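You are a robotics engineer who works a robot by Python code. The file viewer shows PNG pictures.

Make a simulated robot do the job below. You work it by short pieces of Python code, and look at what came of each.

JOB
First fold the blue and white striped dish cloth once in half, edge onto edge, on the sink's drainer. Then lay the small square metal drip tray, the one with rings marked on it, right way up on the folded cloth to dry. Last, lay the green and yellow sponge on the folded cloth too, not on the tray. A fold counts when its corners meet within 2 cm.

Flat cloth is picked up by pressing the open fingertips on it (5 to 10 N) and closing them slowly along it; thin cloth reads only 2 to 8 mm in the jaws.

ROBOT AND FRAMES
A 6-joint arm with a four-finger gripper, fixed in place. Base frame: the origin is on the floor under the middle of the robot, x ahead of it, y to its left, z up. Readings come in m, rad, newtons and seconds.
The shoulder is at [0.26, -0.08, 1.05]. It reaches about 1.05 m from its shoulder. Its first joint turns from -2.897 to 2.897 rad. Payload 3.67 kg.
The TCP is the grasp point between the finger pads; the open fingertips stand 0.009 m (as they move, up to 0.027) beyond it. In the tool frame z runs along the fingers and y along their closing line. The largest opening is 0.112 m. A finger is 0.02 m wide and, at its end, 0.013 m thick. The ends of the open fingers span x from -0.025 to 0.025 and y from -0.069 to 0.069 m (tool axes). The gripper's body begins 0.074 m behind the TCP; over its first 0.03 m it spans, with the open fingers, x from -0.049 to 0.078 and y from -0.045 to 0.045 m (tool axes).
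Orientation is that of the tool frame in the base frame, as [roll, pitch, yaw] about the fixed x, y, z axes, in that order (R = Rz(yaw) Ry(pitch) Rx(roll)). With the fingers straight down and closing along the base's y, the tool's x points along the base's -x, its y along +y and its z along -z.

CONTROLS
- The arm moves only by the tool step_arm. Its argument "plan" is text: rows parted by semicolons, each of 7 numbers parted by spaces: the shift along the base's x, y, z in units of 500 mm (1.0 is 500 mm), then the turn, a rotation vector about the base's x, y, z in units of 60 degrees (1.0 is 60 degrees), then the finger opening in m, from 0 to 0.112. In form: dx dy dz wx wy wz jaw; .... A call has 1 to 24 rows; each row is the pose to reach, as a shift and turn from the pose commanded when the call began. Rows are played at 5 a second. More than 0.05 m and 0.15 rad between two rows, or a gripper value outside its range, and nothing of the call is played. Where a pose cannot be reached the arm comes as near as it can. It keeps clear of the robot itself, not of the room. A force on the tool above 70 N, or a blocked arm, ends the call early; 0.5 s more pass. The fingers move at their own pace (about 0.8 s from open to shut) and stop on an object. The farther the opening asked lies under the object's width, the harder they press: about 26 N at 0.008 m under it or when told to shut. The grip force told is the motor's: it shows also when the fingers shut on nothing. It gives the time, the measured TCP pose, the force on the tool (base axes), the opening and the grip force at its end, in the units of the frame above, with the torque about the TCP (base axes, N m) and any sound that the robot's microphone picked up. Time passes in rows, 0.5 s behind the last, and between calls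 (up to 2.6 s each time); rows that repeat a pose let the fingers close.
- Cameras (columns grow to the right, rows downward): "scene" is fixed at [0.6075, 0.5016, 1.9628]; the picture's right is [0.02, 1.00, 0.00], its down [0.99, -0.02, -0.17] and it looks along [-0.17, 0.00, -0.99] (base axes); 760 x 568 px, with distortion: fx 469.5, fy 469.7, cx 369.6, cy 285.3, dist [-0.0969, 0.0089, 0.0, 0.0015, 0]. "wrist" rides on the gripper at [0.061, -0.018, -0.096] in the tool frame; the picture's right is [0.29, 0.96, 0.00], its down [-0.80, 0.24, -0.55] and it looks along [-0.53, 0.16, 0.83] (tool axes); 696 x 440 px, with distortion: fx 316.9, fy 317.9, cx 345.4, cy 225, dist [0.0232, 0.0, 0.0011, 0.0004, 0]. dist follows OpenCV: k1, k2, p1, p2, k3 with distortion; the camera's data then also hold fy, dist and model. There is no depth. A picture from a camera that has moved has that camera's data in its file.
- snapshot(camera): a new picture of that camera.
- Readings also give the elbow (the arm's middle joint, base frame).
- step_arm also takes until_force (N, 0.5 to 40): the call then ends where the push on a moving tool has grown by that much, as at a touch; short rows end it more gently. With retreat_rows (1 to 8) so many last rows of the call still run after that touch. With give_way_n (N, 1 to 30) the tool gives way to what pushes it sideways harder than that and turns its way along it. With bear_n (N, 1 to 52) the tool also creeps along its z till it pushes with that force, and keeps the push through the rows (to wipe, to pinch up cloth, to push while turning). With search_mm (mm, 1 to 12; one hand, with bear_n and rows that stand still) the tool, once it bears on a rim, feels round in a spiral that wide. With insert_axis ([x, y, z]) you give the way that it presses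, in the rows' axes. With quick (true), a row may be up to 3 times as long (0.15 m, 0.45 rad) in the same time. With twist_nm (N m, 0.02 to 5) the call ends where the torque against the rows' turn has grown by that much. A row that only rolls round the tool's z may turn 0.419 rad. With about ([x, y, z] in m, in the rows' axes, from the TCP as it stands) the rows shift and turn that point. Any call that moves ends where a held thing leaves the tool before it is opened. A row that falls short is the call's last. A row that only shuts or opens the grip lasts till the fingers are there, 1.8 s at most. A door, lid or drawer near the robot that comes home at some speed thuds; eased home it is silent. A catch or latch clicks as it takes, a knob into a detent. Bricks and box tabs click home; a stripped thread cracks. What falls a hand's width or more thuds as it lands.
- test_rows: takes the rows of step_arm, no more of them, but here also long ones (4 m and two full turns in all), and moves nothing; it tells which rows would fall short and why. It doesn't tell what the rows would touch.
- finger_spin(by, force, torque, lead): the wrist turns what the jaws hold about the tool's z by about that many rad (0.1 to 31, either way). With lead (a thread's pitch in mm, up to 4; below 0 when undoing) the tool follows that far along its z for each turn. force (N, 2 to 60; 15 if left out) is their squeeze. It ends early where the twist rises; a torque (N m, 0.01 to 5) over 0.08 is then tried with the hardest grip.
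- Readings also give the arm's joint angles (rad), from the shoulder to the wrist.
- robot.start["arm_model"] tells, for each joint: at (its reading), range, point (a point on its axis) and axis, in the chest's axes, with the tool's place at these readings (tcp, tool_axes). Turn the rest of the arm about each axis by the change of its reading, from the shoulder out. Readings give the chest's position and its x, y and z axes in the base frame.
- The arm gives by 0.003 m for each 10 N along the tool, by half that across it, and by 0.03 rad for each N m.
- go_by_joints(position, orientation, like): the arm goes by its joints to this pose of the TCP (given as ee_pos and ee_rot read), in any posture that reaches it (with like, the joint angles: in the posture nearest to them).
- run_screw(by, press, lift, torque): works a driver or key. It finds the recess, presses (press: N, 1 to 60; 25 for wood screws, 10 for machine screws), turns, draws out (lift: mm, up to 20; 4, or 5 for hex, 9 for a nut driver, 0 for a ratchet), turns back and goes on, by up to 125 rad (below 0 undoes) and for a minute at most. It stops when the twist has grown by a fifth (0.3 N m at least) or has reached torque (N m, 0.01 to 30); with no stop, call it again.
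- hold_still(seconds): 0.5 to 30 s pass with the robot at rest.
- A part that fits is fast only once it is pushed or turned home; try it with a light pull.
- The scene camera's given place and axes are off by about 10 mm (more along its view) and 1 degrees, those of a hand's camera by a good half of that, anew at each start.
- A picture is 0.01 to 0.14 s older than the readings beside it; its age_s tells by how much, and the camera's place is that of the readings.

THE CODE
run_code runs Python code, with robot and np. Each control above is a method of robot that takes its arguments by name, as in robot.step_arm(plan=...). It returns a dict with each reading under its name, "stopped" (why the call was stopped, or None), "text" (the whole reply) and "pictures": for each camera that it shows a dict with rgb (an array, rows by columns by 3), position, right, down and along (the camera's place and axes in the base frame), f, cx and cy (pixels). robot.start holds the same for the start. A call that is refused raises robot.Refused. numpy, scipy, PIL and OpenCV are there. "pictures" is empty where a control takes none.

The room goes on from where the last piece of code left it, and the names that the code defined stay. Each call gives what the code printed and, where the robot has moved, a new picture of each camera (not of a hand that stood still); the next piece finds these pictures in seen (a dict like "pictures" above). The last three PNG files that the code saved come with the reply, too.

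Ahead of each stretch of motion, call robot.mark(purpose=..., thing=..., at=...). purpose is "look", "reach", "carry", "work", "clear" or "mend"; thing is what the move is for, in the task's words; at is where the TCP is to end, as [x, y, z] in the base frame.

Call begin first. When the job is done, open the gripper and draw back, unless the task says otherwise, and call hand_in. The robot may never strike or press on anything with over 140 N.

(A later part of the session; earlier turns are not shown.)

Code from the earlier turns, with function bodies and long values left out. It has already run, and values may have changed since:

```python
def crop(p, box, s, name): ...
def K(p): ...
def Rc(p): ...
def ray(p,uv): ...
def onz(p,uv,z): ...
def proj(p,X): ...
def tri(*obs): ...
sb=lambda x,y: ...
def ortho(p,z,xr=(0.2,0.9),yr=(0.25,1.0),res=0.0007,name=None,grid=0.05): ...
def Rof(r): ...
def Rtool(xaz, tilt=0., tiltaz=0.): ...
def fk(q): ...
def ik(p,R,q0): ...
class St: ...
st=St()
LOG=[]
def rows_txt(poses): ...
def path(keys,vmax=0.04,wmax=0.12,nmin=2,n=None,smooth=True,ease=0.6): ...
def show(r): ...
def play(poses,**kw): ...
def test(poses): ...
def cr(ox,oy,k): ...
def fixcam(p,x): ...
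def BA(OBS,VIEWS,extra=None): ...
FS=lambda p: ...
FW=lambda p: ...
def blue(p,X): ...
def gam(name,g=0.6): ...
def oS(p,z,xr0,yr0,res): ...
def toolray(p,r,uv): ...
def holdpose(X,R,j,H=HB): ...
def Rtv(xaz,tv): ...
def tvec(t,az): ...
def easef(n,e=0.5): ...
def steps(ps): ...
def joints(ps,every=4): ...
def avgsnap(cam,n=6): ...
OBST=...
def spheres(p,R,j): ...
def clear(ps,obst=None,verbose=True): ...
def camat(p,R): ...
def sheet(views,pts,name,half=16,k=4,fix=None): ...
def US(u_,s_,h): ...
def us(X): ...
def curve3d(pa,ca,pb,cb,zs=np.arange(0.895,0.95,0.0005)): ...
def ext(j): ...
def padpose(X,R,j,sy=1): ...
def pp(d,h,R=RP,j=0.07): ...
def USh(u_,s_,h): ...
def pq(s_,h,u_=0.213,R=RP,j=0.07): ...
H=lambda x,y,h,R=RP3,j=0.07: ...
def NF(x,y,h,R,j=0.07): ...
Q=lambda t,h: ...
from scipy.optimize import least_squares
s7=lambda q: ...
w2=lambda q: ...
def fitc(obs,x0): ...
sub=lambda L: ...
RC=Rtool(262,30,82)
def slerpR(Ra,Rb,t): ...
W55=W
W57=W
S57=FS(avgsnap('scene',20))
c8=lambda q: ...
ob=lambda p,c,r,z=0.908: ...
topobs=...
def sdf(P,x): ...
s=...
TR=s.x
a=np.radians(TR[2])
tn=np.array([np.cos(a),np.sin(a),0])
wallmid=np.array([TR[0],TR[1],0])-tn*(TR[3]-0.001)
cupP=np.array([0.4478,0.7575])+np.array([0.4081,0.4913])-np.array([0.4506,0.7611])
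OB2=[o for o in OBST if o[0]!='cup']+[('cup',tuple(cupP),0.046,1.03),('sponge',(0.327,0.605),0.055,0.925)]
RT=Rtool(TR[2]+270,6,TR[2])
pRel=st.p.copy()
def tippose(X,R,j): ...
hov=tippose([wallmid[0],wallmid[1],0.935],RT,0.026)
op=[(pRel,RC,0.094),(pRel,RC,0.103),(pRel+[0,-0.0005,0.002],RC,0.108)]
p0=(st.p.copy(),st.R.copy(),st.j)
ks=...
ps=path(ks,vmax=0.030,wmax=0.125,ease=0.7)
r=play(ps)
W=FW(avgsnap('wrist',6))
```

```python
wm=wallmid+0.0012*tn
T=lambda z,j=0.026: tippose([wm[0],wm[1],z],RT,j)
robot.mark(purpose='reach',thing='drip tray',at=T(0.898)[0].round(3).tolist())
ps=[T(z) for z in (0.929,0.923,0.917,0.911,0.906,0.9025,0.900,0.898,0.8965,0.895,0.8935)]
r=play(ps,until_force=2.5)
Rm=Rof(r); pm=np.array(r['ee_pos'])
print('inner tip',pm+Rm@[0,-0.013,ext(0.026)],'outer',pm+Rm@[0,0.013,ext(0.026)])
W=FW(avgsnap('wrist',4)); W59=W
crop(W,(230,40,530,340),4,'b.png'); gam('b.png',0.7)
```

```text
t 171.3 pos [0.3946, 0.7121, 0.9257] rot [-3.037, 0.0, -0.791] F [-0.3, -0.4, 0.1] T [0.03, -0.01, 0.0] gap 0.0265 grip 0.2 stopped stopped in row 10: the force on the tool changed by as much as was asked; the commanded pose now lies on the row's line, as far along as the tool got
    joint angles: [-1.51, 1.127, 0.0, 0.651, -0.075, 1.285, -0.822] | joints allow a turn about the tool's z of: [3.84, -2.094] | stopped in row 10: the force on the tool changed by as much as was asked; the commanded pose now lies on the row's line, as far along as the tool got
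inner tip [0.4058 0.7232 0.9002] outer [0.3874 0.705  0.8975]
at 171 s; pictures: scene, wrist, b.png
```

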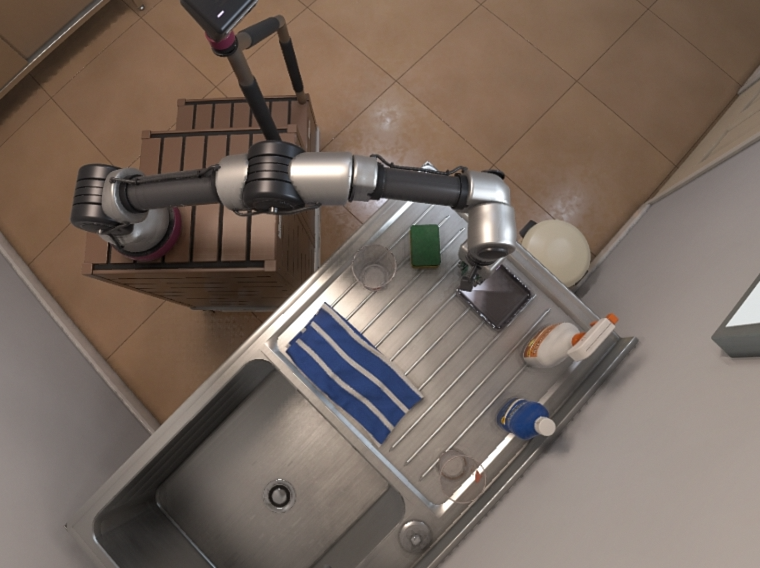

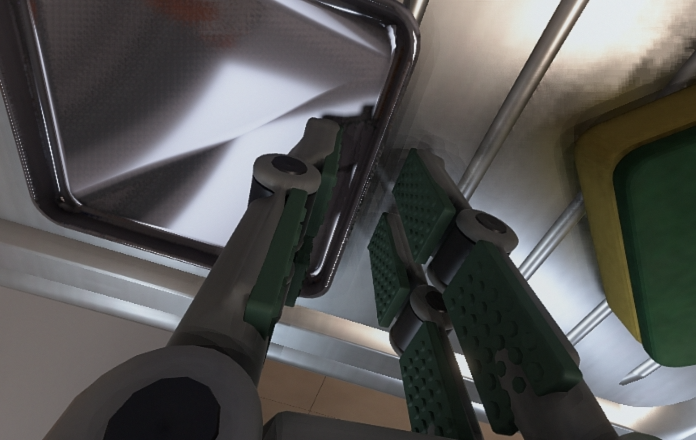

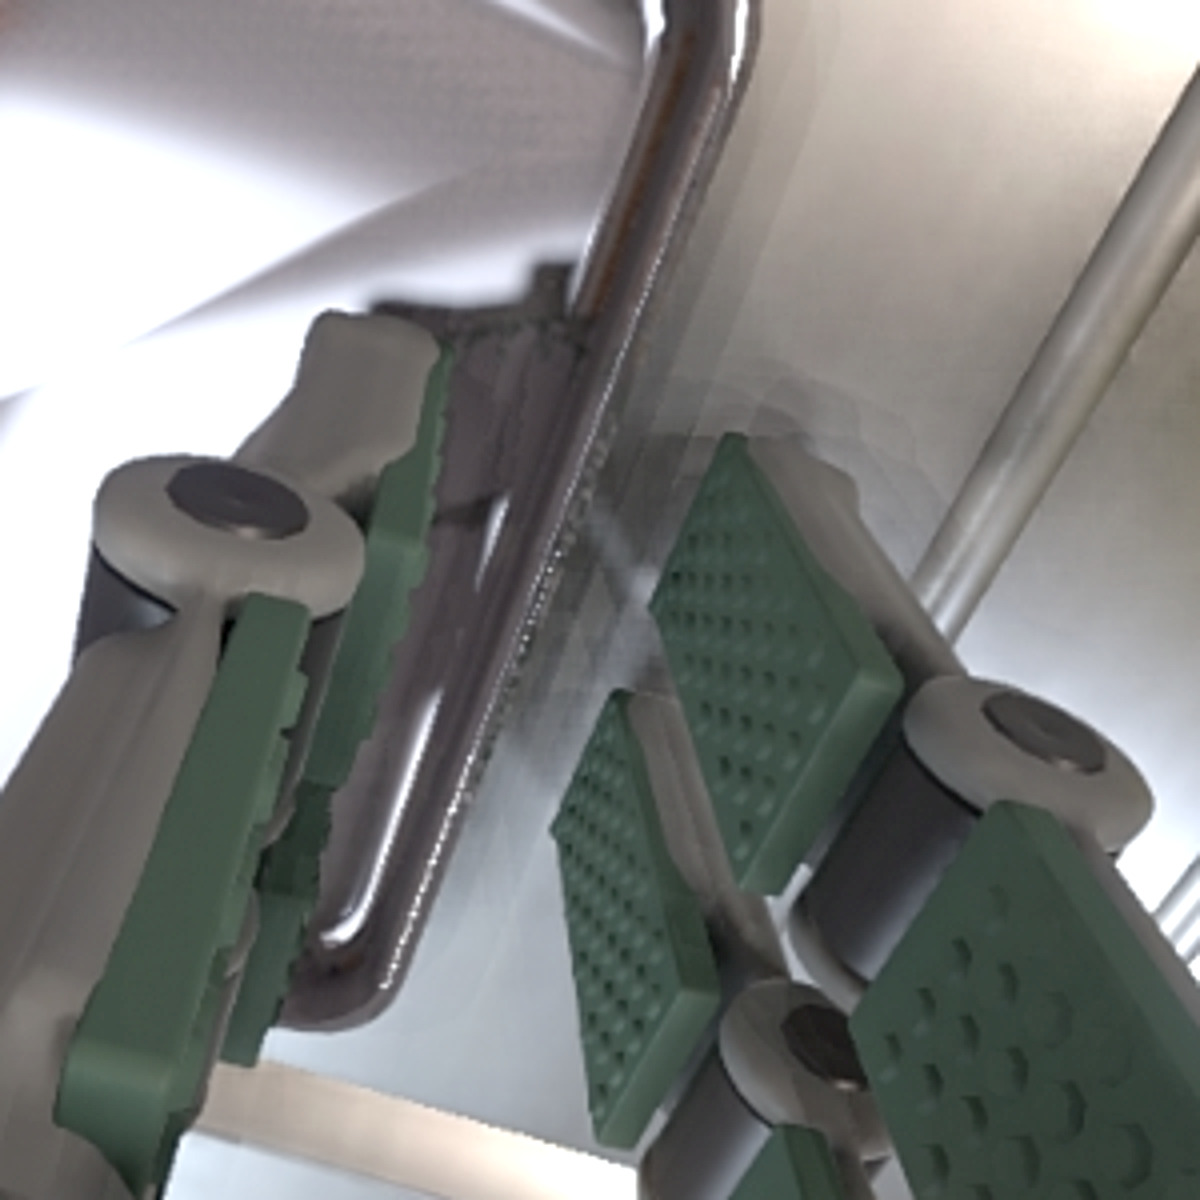

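```python
pg=st.p+np.array([0,0,0.001])
r=play([(pg,RT,j) for j in (0.021,0.015,0.009,0.004,0.0,0.0,0.0)])
W=FW(avgsnap('wrist',4)); W60=W; S60=FS(avgsnap('scene',6))
crop(W,(0,0,696,440),2,'b.png'); gam('b.png',0.7)
```

```text
t 179.1 pos [0.3953, 0.7111, 0.9252] rot [-3.043, -0.002, -0.792] F [-0.2, -0.4, -0.4] T [-0.05, 0.02, -0.01] gap 0.0036 grip 4.1 stopped None
    mean force: [0.12, 0.01, 0.19] | joint angles: [-1.51, 1.134, 0.0, 0.632, -0.07, 1.3, -0.826] | joints allow a turn about the tool's z of: [3.84, -2.094]
at 179 s; pictures: scene, wrist, b.png
```

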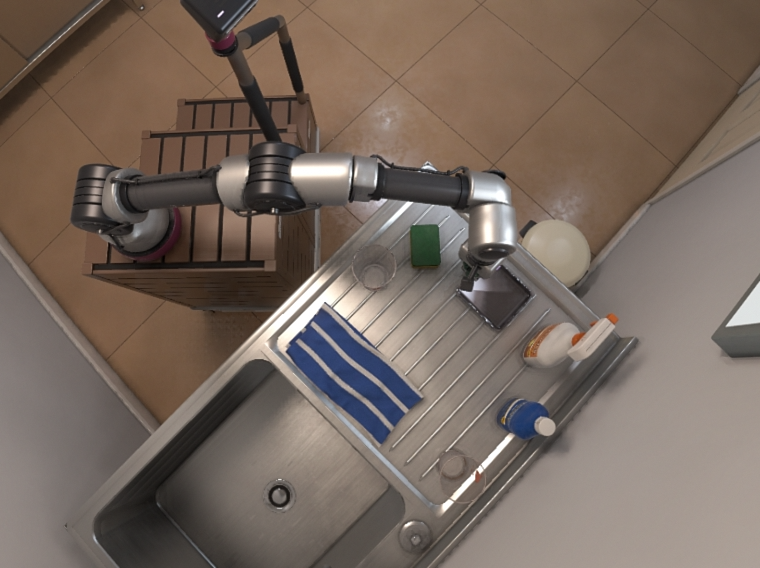

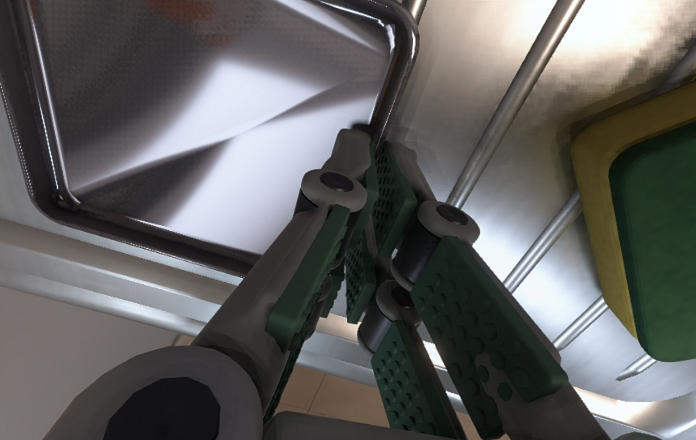

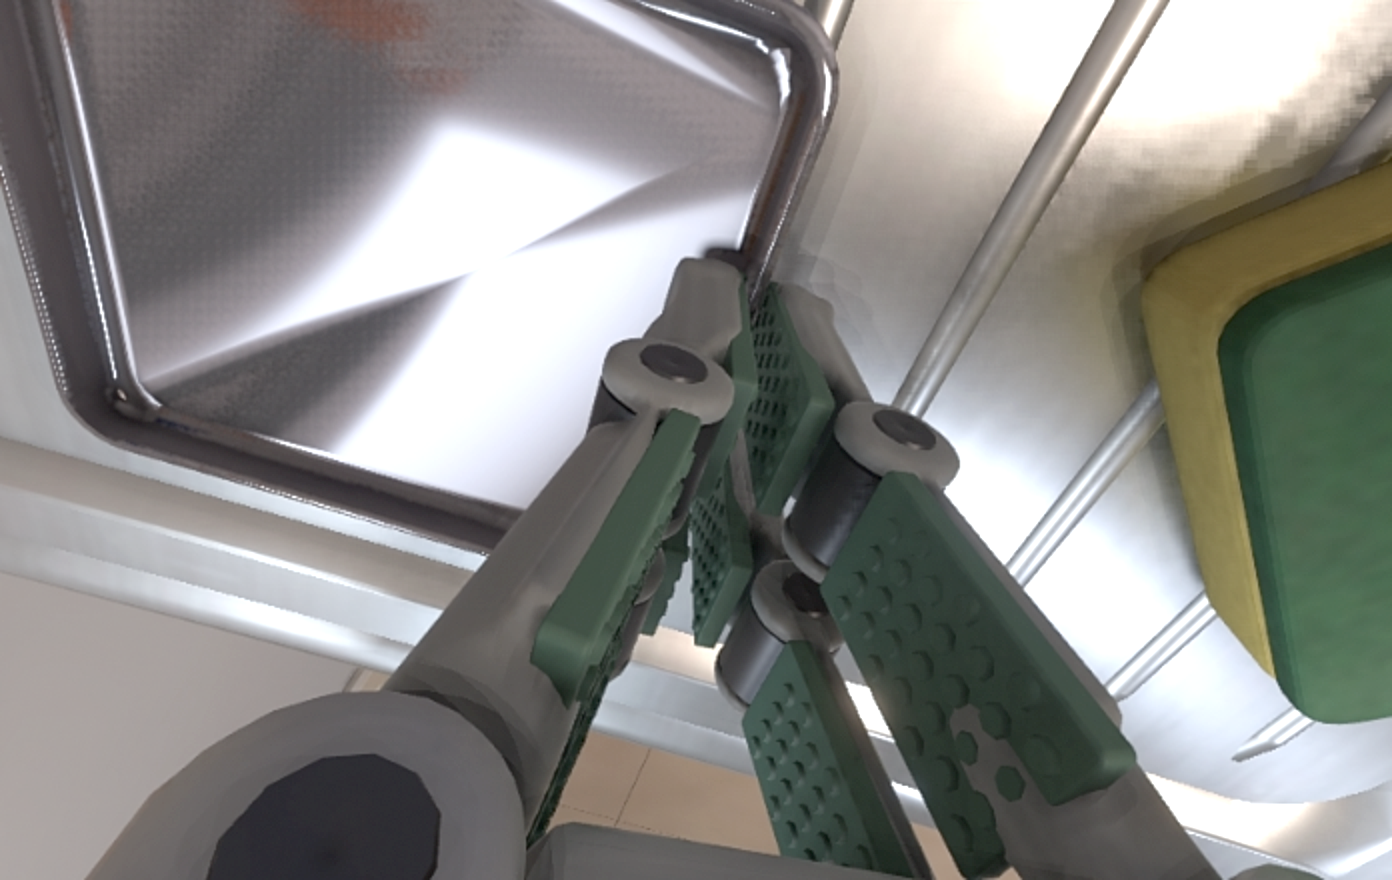

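```python
print(st.last['text'])
q=robot.snapshot(camera='wrist'); print(q['text'])
print(rows_txt([(st.p,RT,0.0)]))
```

```text
time_s: 179.1
ee_pos: [0.3953, 0.7111, 0.9252]
ee_rot: [-3.043, -0.002, -0.792]
contact_force: [-0.2, -0.4, -0.4]
mean force: [0.12, 0.01, 0.19]
ft_torque: [-0.05, 0.02, -0.01]
finger_gap: 0.0036
gripper_force: 4.1
joint angles: [-1.51, 1.134, 0.0, 0.632, -0.07, 1.3, -0.826]
elbow: [0.2842, 0.3219, 1.1923]
joints allow a turn about the tool's z of: [3.84, -2.094]
chest position: [0.2612, 0.0022, 1.0484]
chest axes: [[1.0, 0.0, -0.0011], [0.0, 1.0, -0.0019], [0.0011, 0.0019, 1.0]]
taken
0.00000 0.00000 0.00000 0.00000 0.00000 0.00000 0.0000
at 179 s; pictures: none, as the robot has not moved
```

```python
r=robot.hold_still(seconds=0.6); print(r['text'])
```

```text
time_s: 179.7
ee_pos: [0.3953, 0.7111, 0.9252]
ee_rot: [-3.043, -0.002, -0.792]
contact_force: [-0.1, 0.3, 0.7]
mean force: [-0.17, 0.13, 0.19]
ft_torque: [-0.03, -0.03, 0.0]
finger_gap: 0.0036
gripper_force: 4.0
joint angles: [-1.51, 1.134, 0.0, 0.632, -0.07, 1.3, -0.826]
elbow: [0.2842, 0.3219, 1.1923]
chest position: [0.2612, 0.0022, 1.0484]
chest axes: [[1.0, 0.0, -0.0011], [0.0, 1.0, -0.0019], [0.0011, 0.0019, 1.0]]
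at 180 s; pictures: scene, wrist
```

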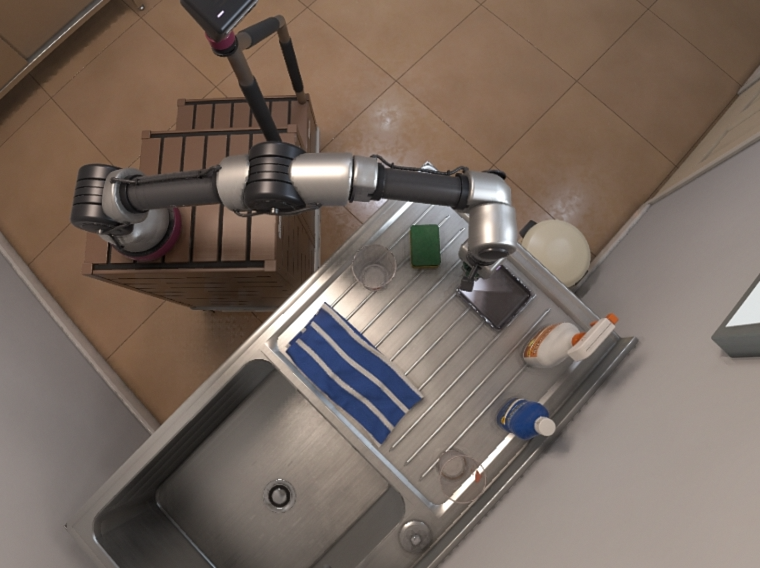

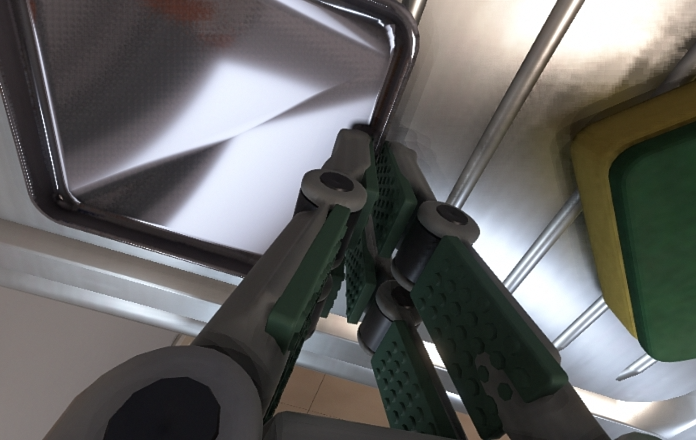

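```python
robot.mark(purpose='reach',thing='drip tray',at=st.p.round(3).tolist())
r=play([(st.p,RT,0.008),(st.p,RT,0.0)])
W=FW(avgsnap('wrist',4)); W61=W
crop(W,(0,0,696,440),2,'b.png'); gam('b.png',0.7)
```

```text
t 180.9 pos [0.3951, 0.7112, 0.9253] rot [-3.047, 0.002, -0.791] F [-0.2, 0.1, 0.1] T [-0.05, 0.06, -0.01] gap 0.0032 grip 22.9 stopped stopped in row 2: the held thing left the tool; the commanded pose is now the measured one
    mean force: [0.04, -0.22, 0.19] | joint angles: [-1.508, 1.134, 0.0, 0.632, -0.066, 1.3, -0.827] | joints allow a turn about the tool's z of: [3.84, -2.094] | stopped in row 2: the held thing left the tool; the commanded pose is now the measured one
at 181 s; pictures: scene, wrist, b.png
```

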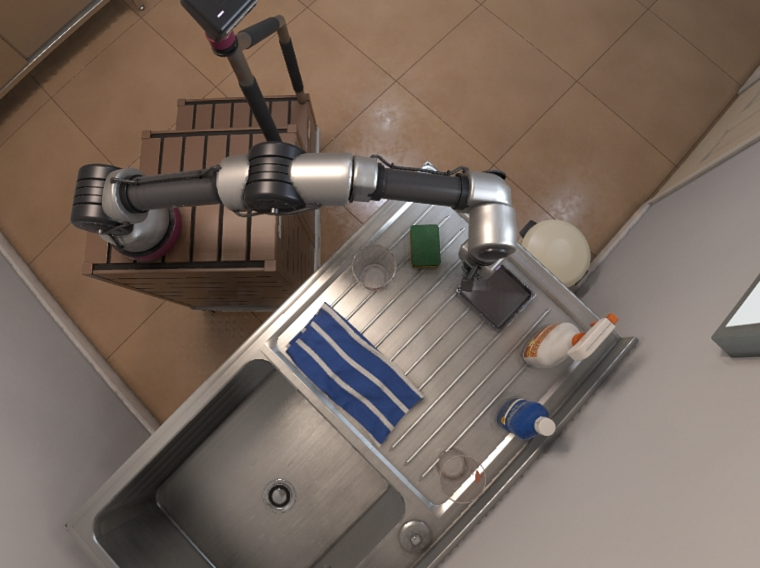

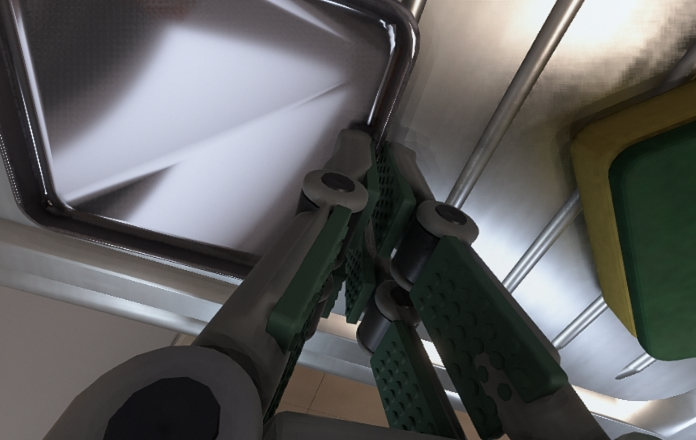

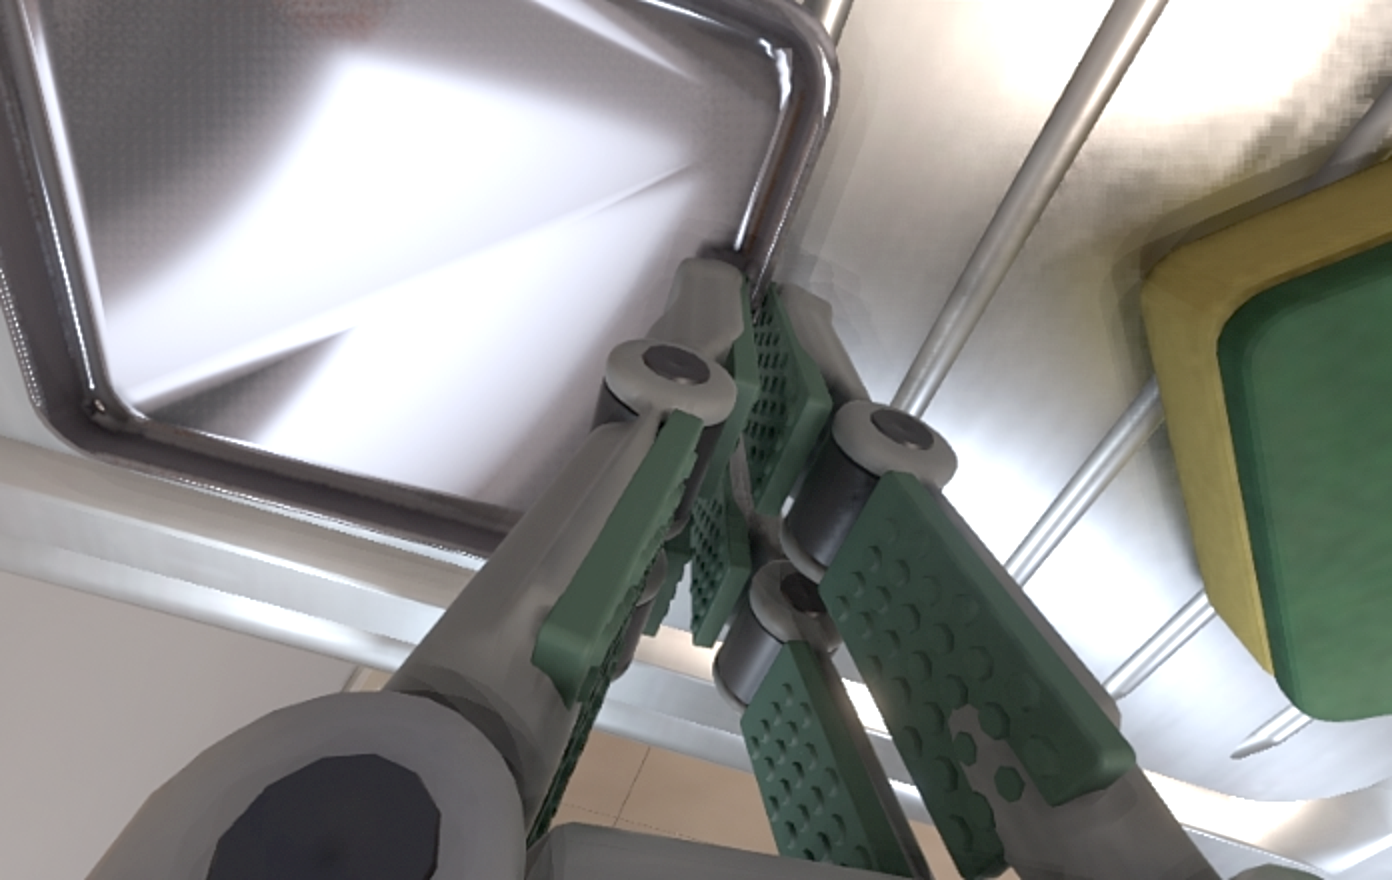

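```python
pT0=st.p.copy(); RT0=st.R.copy()
robot.mark(purpose='carry',thing='drip tray',at=[0.626,0.44,0.93])
ks=[(pT0+[0.0005,-0.001,0.012],RT0,0.0),(pT0+[0.008,-0.010,0.030],RT0,0.0)]
r=play(path(ks,vmax=0.009,ease=0.8))
W=FW(avgsnap('wrist',4)); W62=W; S62=FS(avgsnap('scene',6))
crop(W,(0,0,696,440),2,'b.png'); gam('b.png',0.7)
ortho(S62,0.900,xr=(0.42,0.82),yr=(0.24,0.64),res=0.0004,name='a.png',grid=0.02); gam('a.png',0.75)
```

```text
t 182.3 pos [0.4012, 0.7008, 0.9562] rot [-3.042, 0.002, -0.788] F [-1.1, -0.3, 0.0] T [0.0, 0.0, 0.01] gap 0.0 grip 15.5 stopped None
    joint angles: [-1.499, 1.072, 0.0, 0.681, -0.068, 1.311, -0.838] | joints allow a turn about the tool's z of: [3.84, -2.094]
at 182 s; pictures: scene, wrist, b.png, a.png
```

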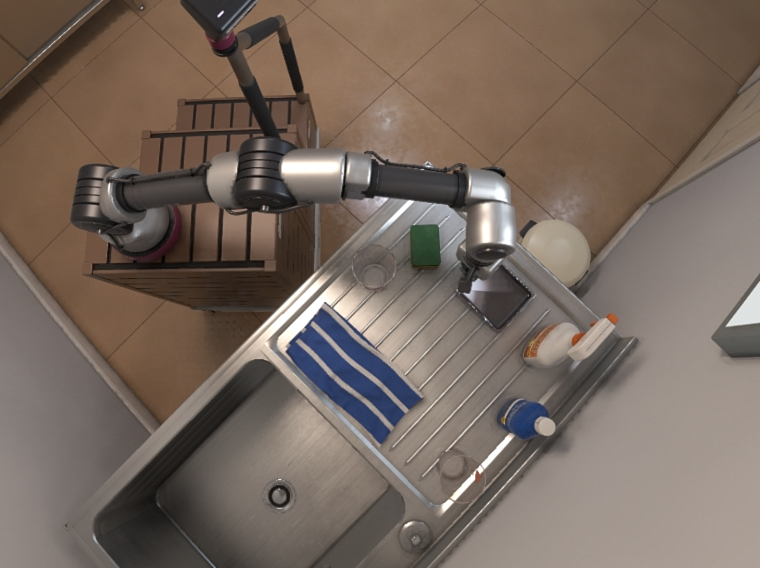

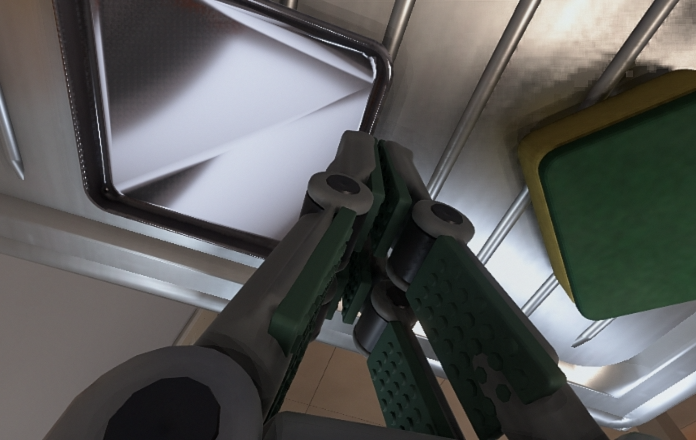

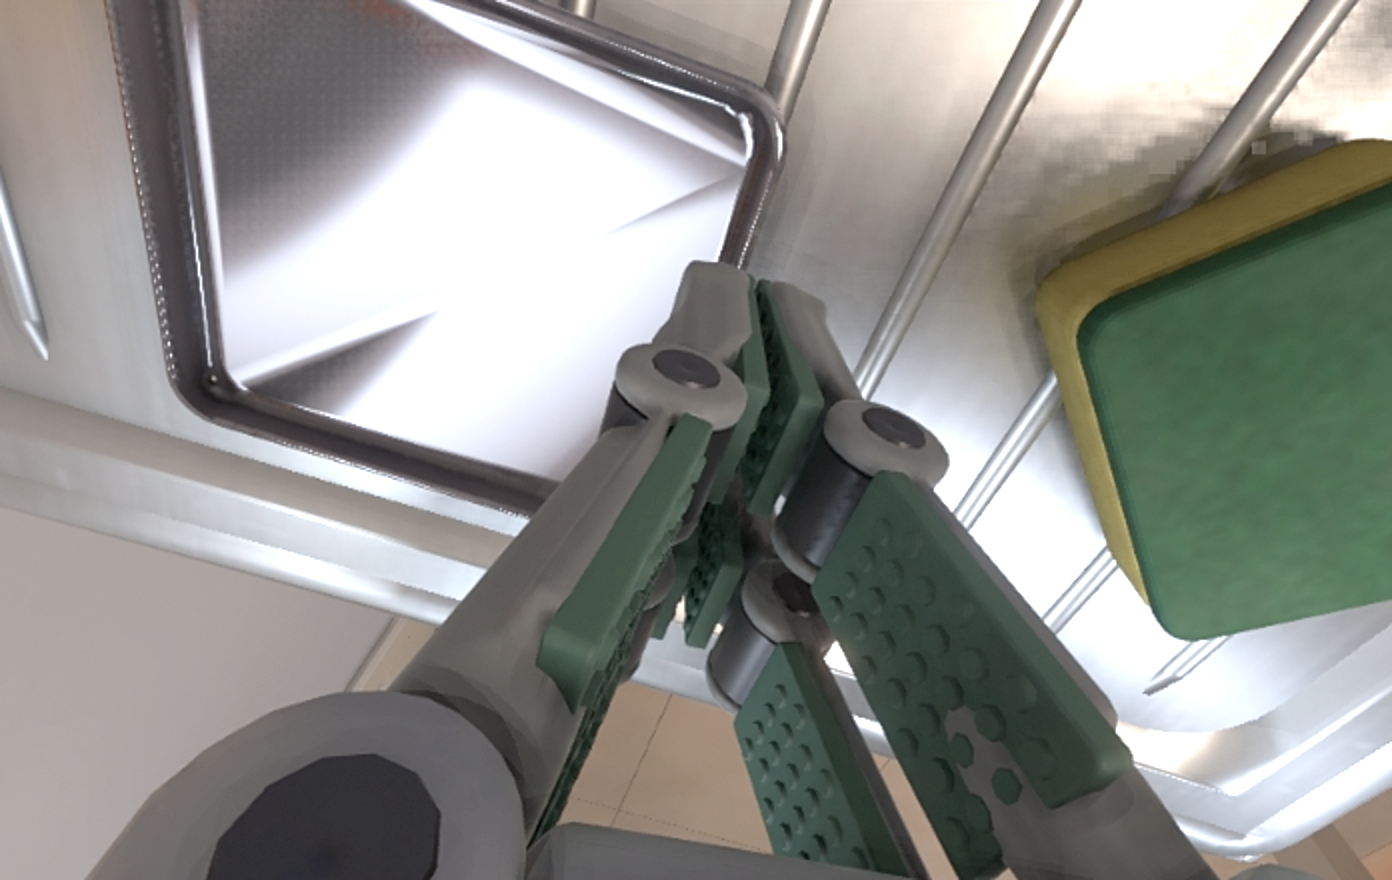

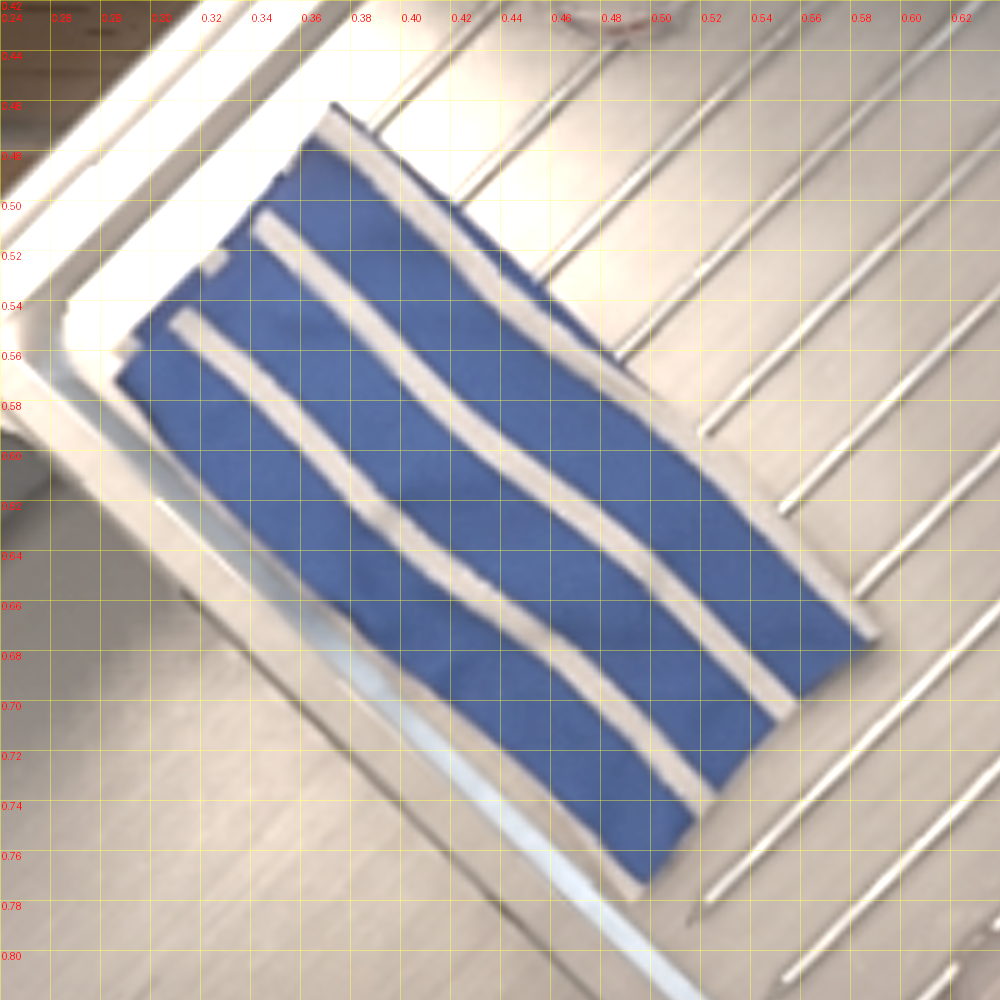

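```python
for r_ in LOG: print(r_['time_s'],r_['finger_gap'],r_['gripper_force'],np.round(r_['ee_pos'],3),(r_['stopped'] or '')[:50])
ortho(W62,0.9066,xr=(0.33,0.50),yr=(0.64,0.81),res=0.00017,name='c.png',grid=0.02); gam('c.png',0.7)
ortho(W60,0.9066,xr=(0.33,0.50),yr=(0.64,0.81),res=0.00017,name='b.png',grid=0.02); gam('b.png',0.7)
crop(W61,(330,90,430,190),10,'a.png'); gam('a.png',0.6)
```

```text
4.6 0.0703 0.0 [0.454 0.594 1.082] 
6.4 0.05 0.0 [0.461 0.588 0.938] 
8.3 0.05 0.1 [0.459 0.589 0.923] stopped in row 7: the force on the tool changed by
17.1 0.0025 25.8 [0.462 0.588 0.922] 
20.6 0.0025 25.9 [0.586 0.498 1.012] 
24.6 0.0025 25.8 [0.639 0.46  0.932] 
26.9 0.0359 0.1 [0.666 0.439 1.002] 
32.3 0.0499 0.2 [0.592 0.536 0.966] 
34.5 0.0505 0.4 [0.594 0.536 0.931] stopped in row 8: the force on the tool changed by
41.9 0.0301 0.2 [0.594 0.534 0.932] 
43.5 0.0378 0.0 [0.57  0.536 0.947] 
45.8 0.0499 0.1 [0.582 0.539 0.931] stopped in row 8: the force on the tool changed by
47.0 0.0291 0.0 [0.583 0.549 0.932] 
54.2 0.0066 6.6 [0.583 0.563 0.933] 
55.8 0.0066 5.6 [0.601 0.565 0.967] 
59.3 0.0066 6.3 [0.761 0.56  0.936] 
60.9 0.0395 0.0 [0.778 0.556 0.948] 
64.0 0.0731 0.1 [0.646 0.468 1.   ] 
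66.6 0.0522 0.1 [0.547 0.463 0.969] 
69.2 0.0522 0.3 [0.557 0.463 0.935] stopped in row 10: the force on the tool changed b
70.5 0.0271 0.1 [0.567 0.472 0.935] 
77.1 0.0027 3.8 [0.574 0.479 0.935] 
79.2 0.0027 3.5 [0.541 0.475 1.01 ] 
81.5 0.0027 3.5 [0.544 0.444 0.973] 
84.6 0.0027 3.4 [0.566 0.38  0.936] 
86.8 0.0027 3.4 [0.57  0.356 0.938] 
89.5 0.0357 0.2 [0.586 0.321 0.978] 
92.9 0.0702 0.0 [0.553 0.402 0.973] 
95.8 0.0702 0.1 [0.577 0.359 0.949] 
97.6 0.0702 0.0 [0.594 0.33  0.94 ] 
100.8 0.0702 0.0 [0.688 0.495 0.966] 
104.3 0.0702 0.0 [0.73  0.469 0.936] 
107.2 0.0702 0.2 [0.657 0.397 0.937] 
109.2 0.0702 0.0 [0.684 0.435 0.935] 
113.1 0.0498 0.1 [0.724 0.488 0.966] 
115.4 0.0505 0.3 [0.724 0.489 0.932] stopped in row 8: the force on the tool changed by
116.7 0.0298 0.1 [0.722 0.478 0.935] 
118.0 0.0251 0.1 [0.72  0.474 0.934] 
119.7 0.0251 0.1 [0.716 0.46  0.939] 
121.5 0.0022 25.4 [0.719 0.471 0.948] 
123.1 0.0022 25.8 [0.727 0.485 0.967] 
125.7 0.0022 26.1 [0.749 0.51  0.951] 
128.4 0.0466 0.0 [0.752 0.507 0.941] 
130.9 0.0706 0.0 [0.608 0.399 0.976] 
132.5 0.0706 0.1 [0.598 0.396 0.933] 
134.6 0.0706 0.1 [0.624 0.356 0.937] 
136.3 0.0706 0.1 [0.591 0.372 0.963] 
138.7 0.0706 0.0 [0.596 0.344 0.933] 
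140.1 0.0706 0.1 [0.596 0.332 0.948] 
142.0 0.0706 0.1 [0.6   0.334 0.964] 
143.4 0.0706 0.0 [0.621 0.351 0.953] 
146.6 0.0706 0.1 [0.584 0.327 0.934] 
148.6 0.0706 0.0 [0.58  0.331 0.97 ] 
152.5 0.112 0.0 [0.444 0.729 1.082] 
155.5 0.0867 1.7 [0.451 0.761 1.022] 
157.2 0.0844 2.9 [0.451 0.761 1.022] 
161.1 0.0848 3.8 [0.407 0.492 1.031] 
163.2 0.0848 4.1 [0.408 0.491 1.019] stopped in row 7: the force on the tool changed by
164.8 0.1079 0.0 [0.407 0.491 1.017] 
168.6 0.0265 0.0 [0.394 0.71  0.962] 
171.3 0.0265 0.2 [0.395 0.712 0.926] stopped in row 10: the force on the tool changed b
179.1 0.0036 4.1 [0.395 0.711 0.925] 
180.9 0.0032 22.9 [0.395 0.711 0.925] stopped in row 2: the held thing left the tool; th
182.3 0.0 15.5 [0.401 0.701 0.956]
at 182 s; pictures: c.png, b.png, a.png
```

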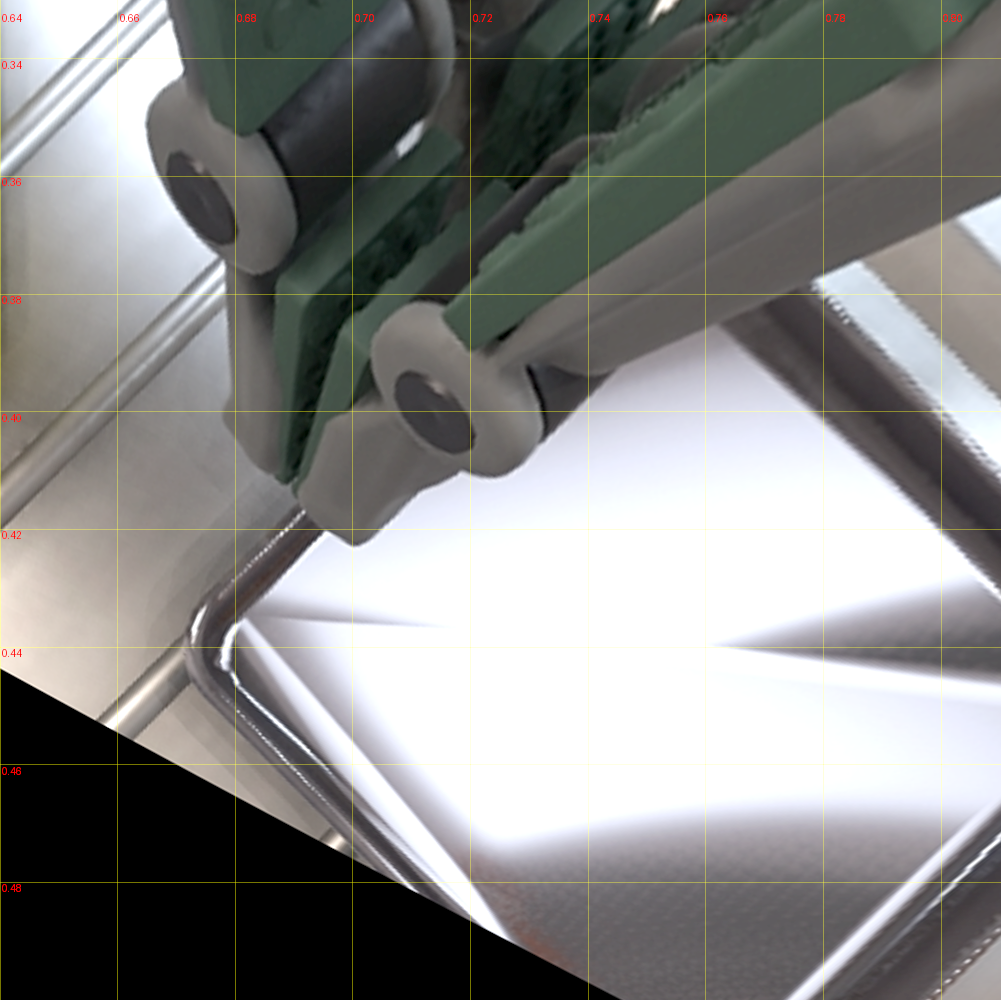

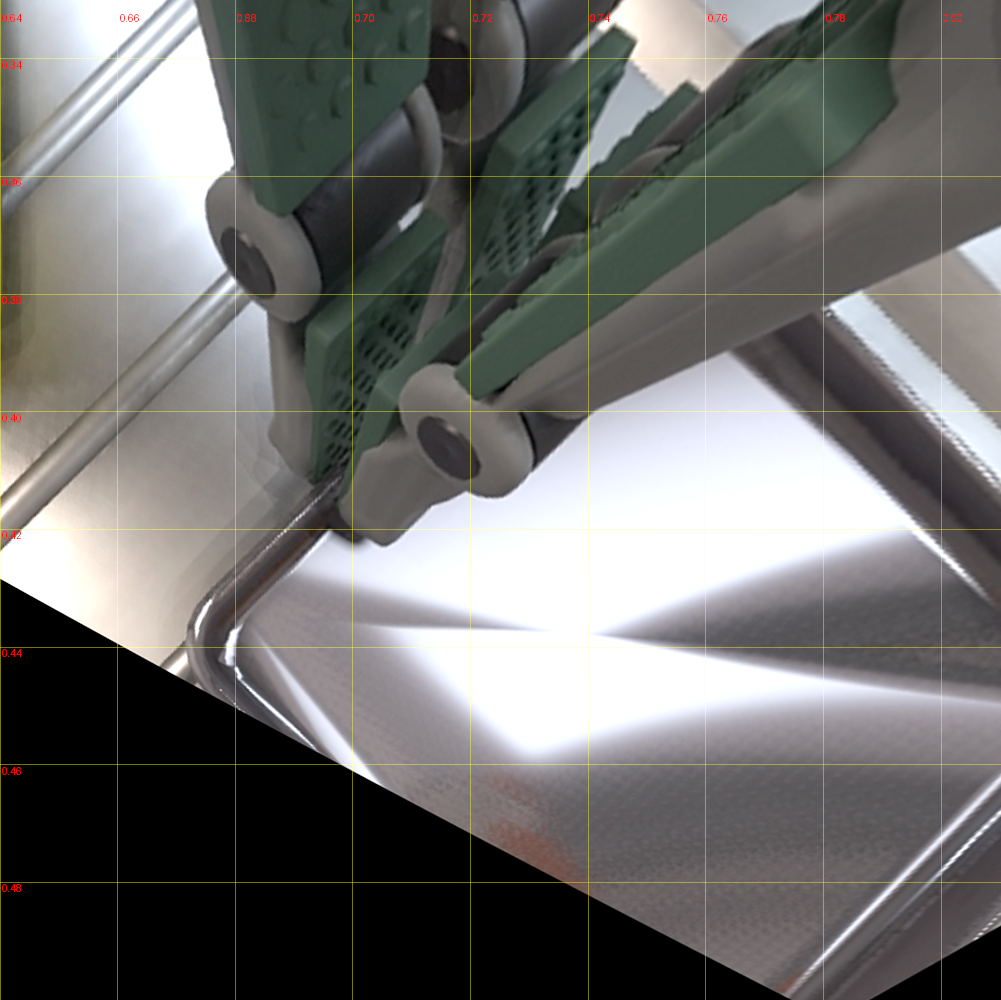

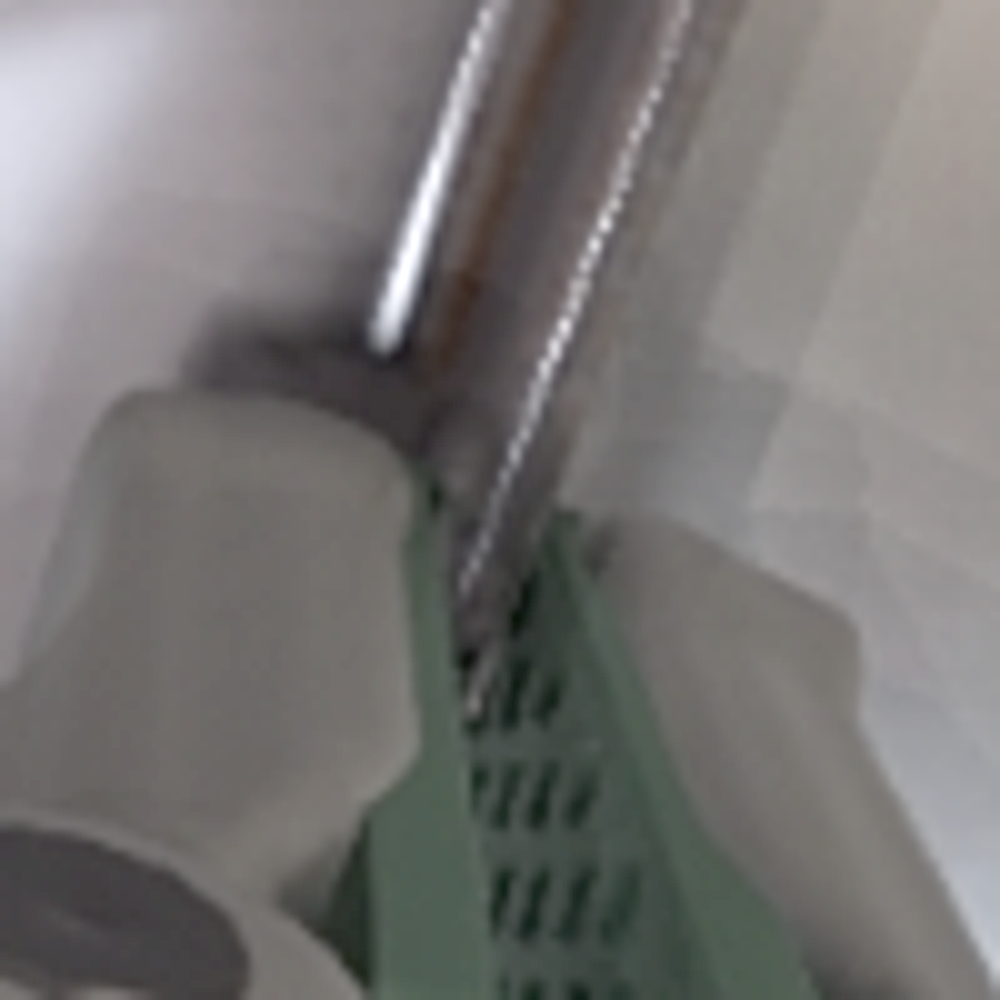

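```python
robot.mark(purpose='mend',thing='drip tray',at=[0.395,0.711,0.925])
xy=np.array([0.3957,0.7114])
P3=lambda z,j=0.02,d=0.0:(np.array([xy[0]+0.4*d,xy[1]-0.5*d,z]),RT,j)
ps=[P3(0.952,0.02,0.012),P3(0.948,0.02,0.005),P3(0.943),P3(0.938),P3(0.933),P3(0.929),P3(0.9265),P3(0.925),P3(0.9237),P3(0.9225),P3(0.9212)]
r=play(ps,until_force=2.5)
Rm=Rof(r); pm=np.array(r['ee_pos'])
print('inner tip',pm+Rm@[0,-0.01,ext(0.02)],'outer',pm+Rm@[0,0.01,ext(0.02)])
W=FW(avgsnap('wrist',4)); W63=W
crop(W,(280,70,480,270),5,'b.png'); gam('b.png',0.7)
```

```text
t 185.2 pos [0.3957, 0.7106, 0.9253] rot [-3.032, 0.002, -0.79] F [0.7, -0.5, 0.3] T [0.0, 0.0, 0.0] gap 0.0199 grip 0.1 stopped stopped in row 11: the force on the tool changed by as much as was asked; the commanded pose now lies on the row's line, as far along as the tool got
    joint angles: [-1.51, 1.124, 0.0, 0.661, -0.077, 1.274, -0.82] | joints allow a turn about the tool's z of: [3.84, -2.094] | stopped in row 11: the force on the tool changed by as much as was asked; the commanded pose now lies on the row's line, as far along as the tool got
inner tip [0.4048 0.7197 0.8996] outer [0.3907 0.7057 0.8974]
at 185 s; pictures: scene, wrist, b.png
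```

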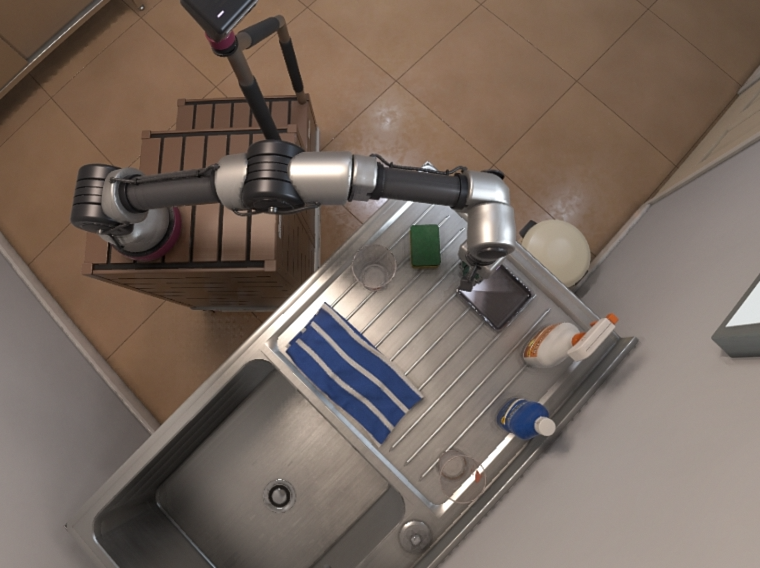

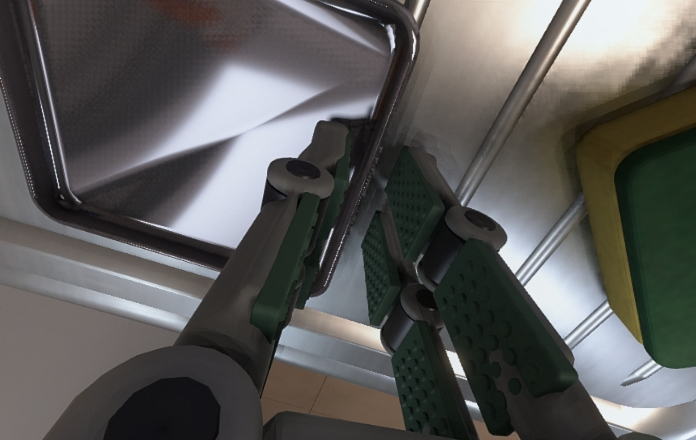

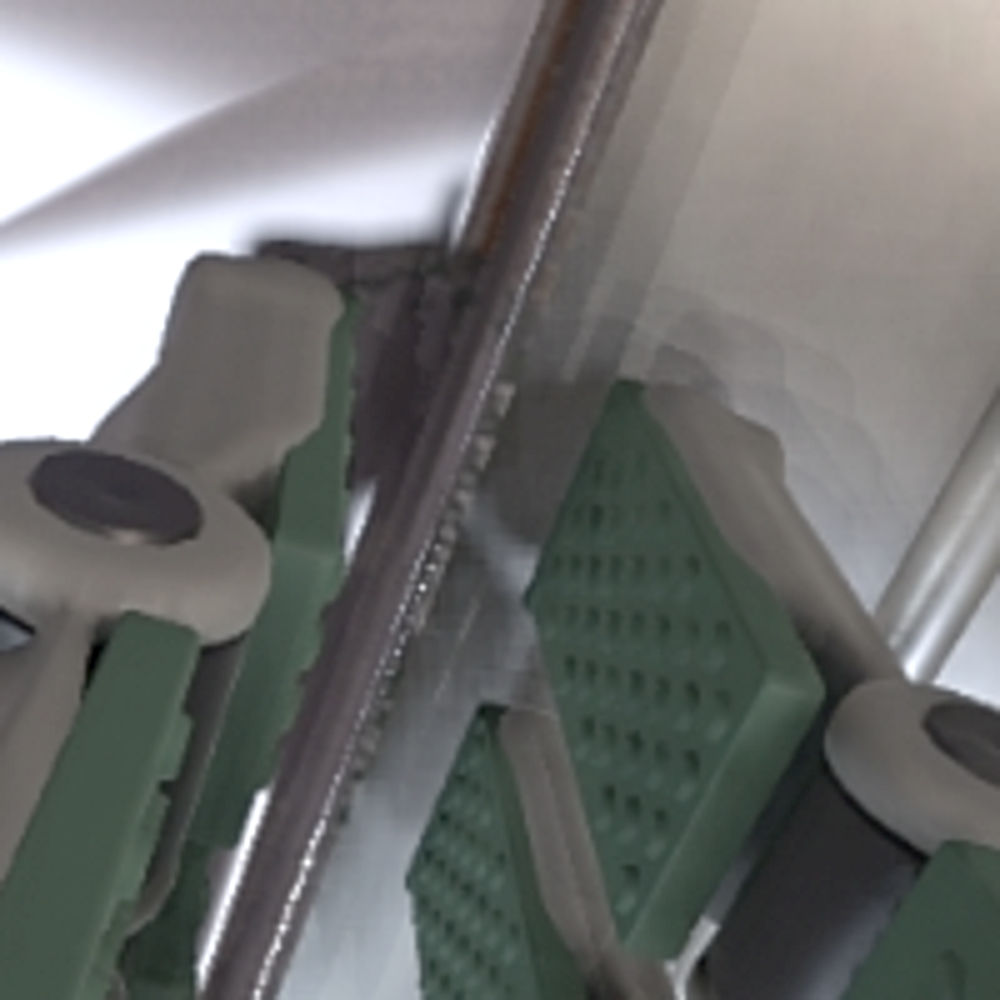

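```python
robot.mark(purpose='reach',thing='drip tray',at=st.p.round(3).tolist())
pg=st.p+np.array([0,0,0.0005])
r=play([(pg,RT,0.0)]*3)
W=FW(avgsnap('wrist',4)); W64=W
crop(W,(0,0,696,440),2,'b.png'); gam('b.png',0.7)
```

```text
t 186.3 pos [0.3956, 0.7098, 0.9264] rot [-3.035, 0.001, -0.791] F [0.0, -0.4, 0.0] T [-0.11, 0.07, 0.02] gap 0.0033 grip 22.8 stopped None
    mean force: [-0.03, -0.03, 0.34] | joint angles: [-1.51, 1.124, 0.0, 0.66, -0.073, 1.278, -0.822] | joints allow a turn about the tool's z of: [3.84, -2.094]
at 186 s; pictures: scene, wrist, b.png
```

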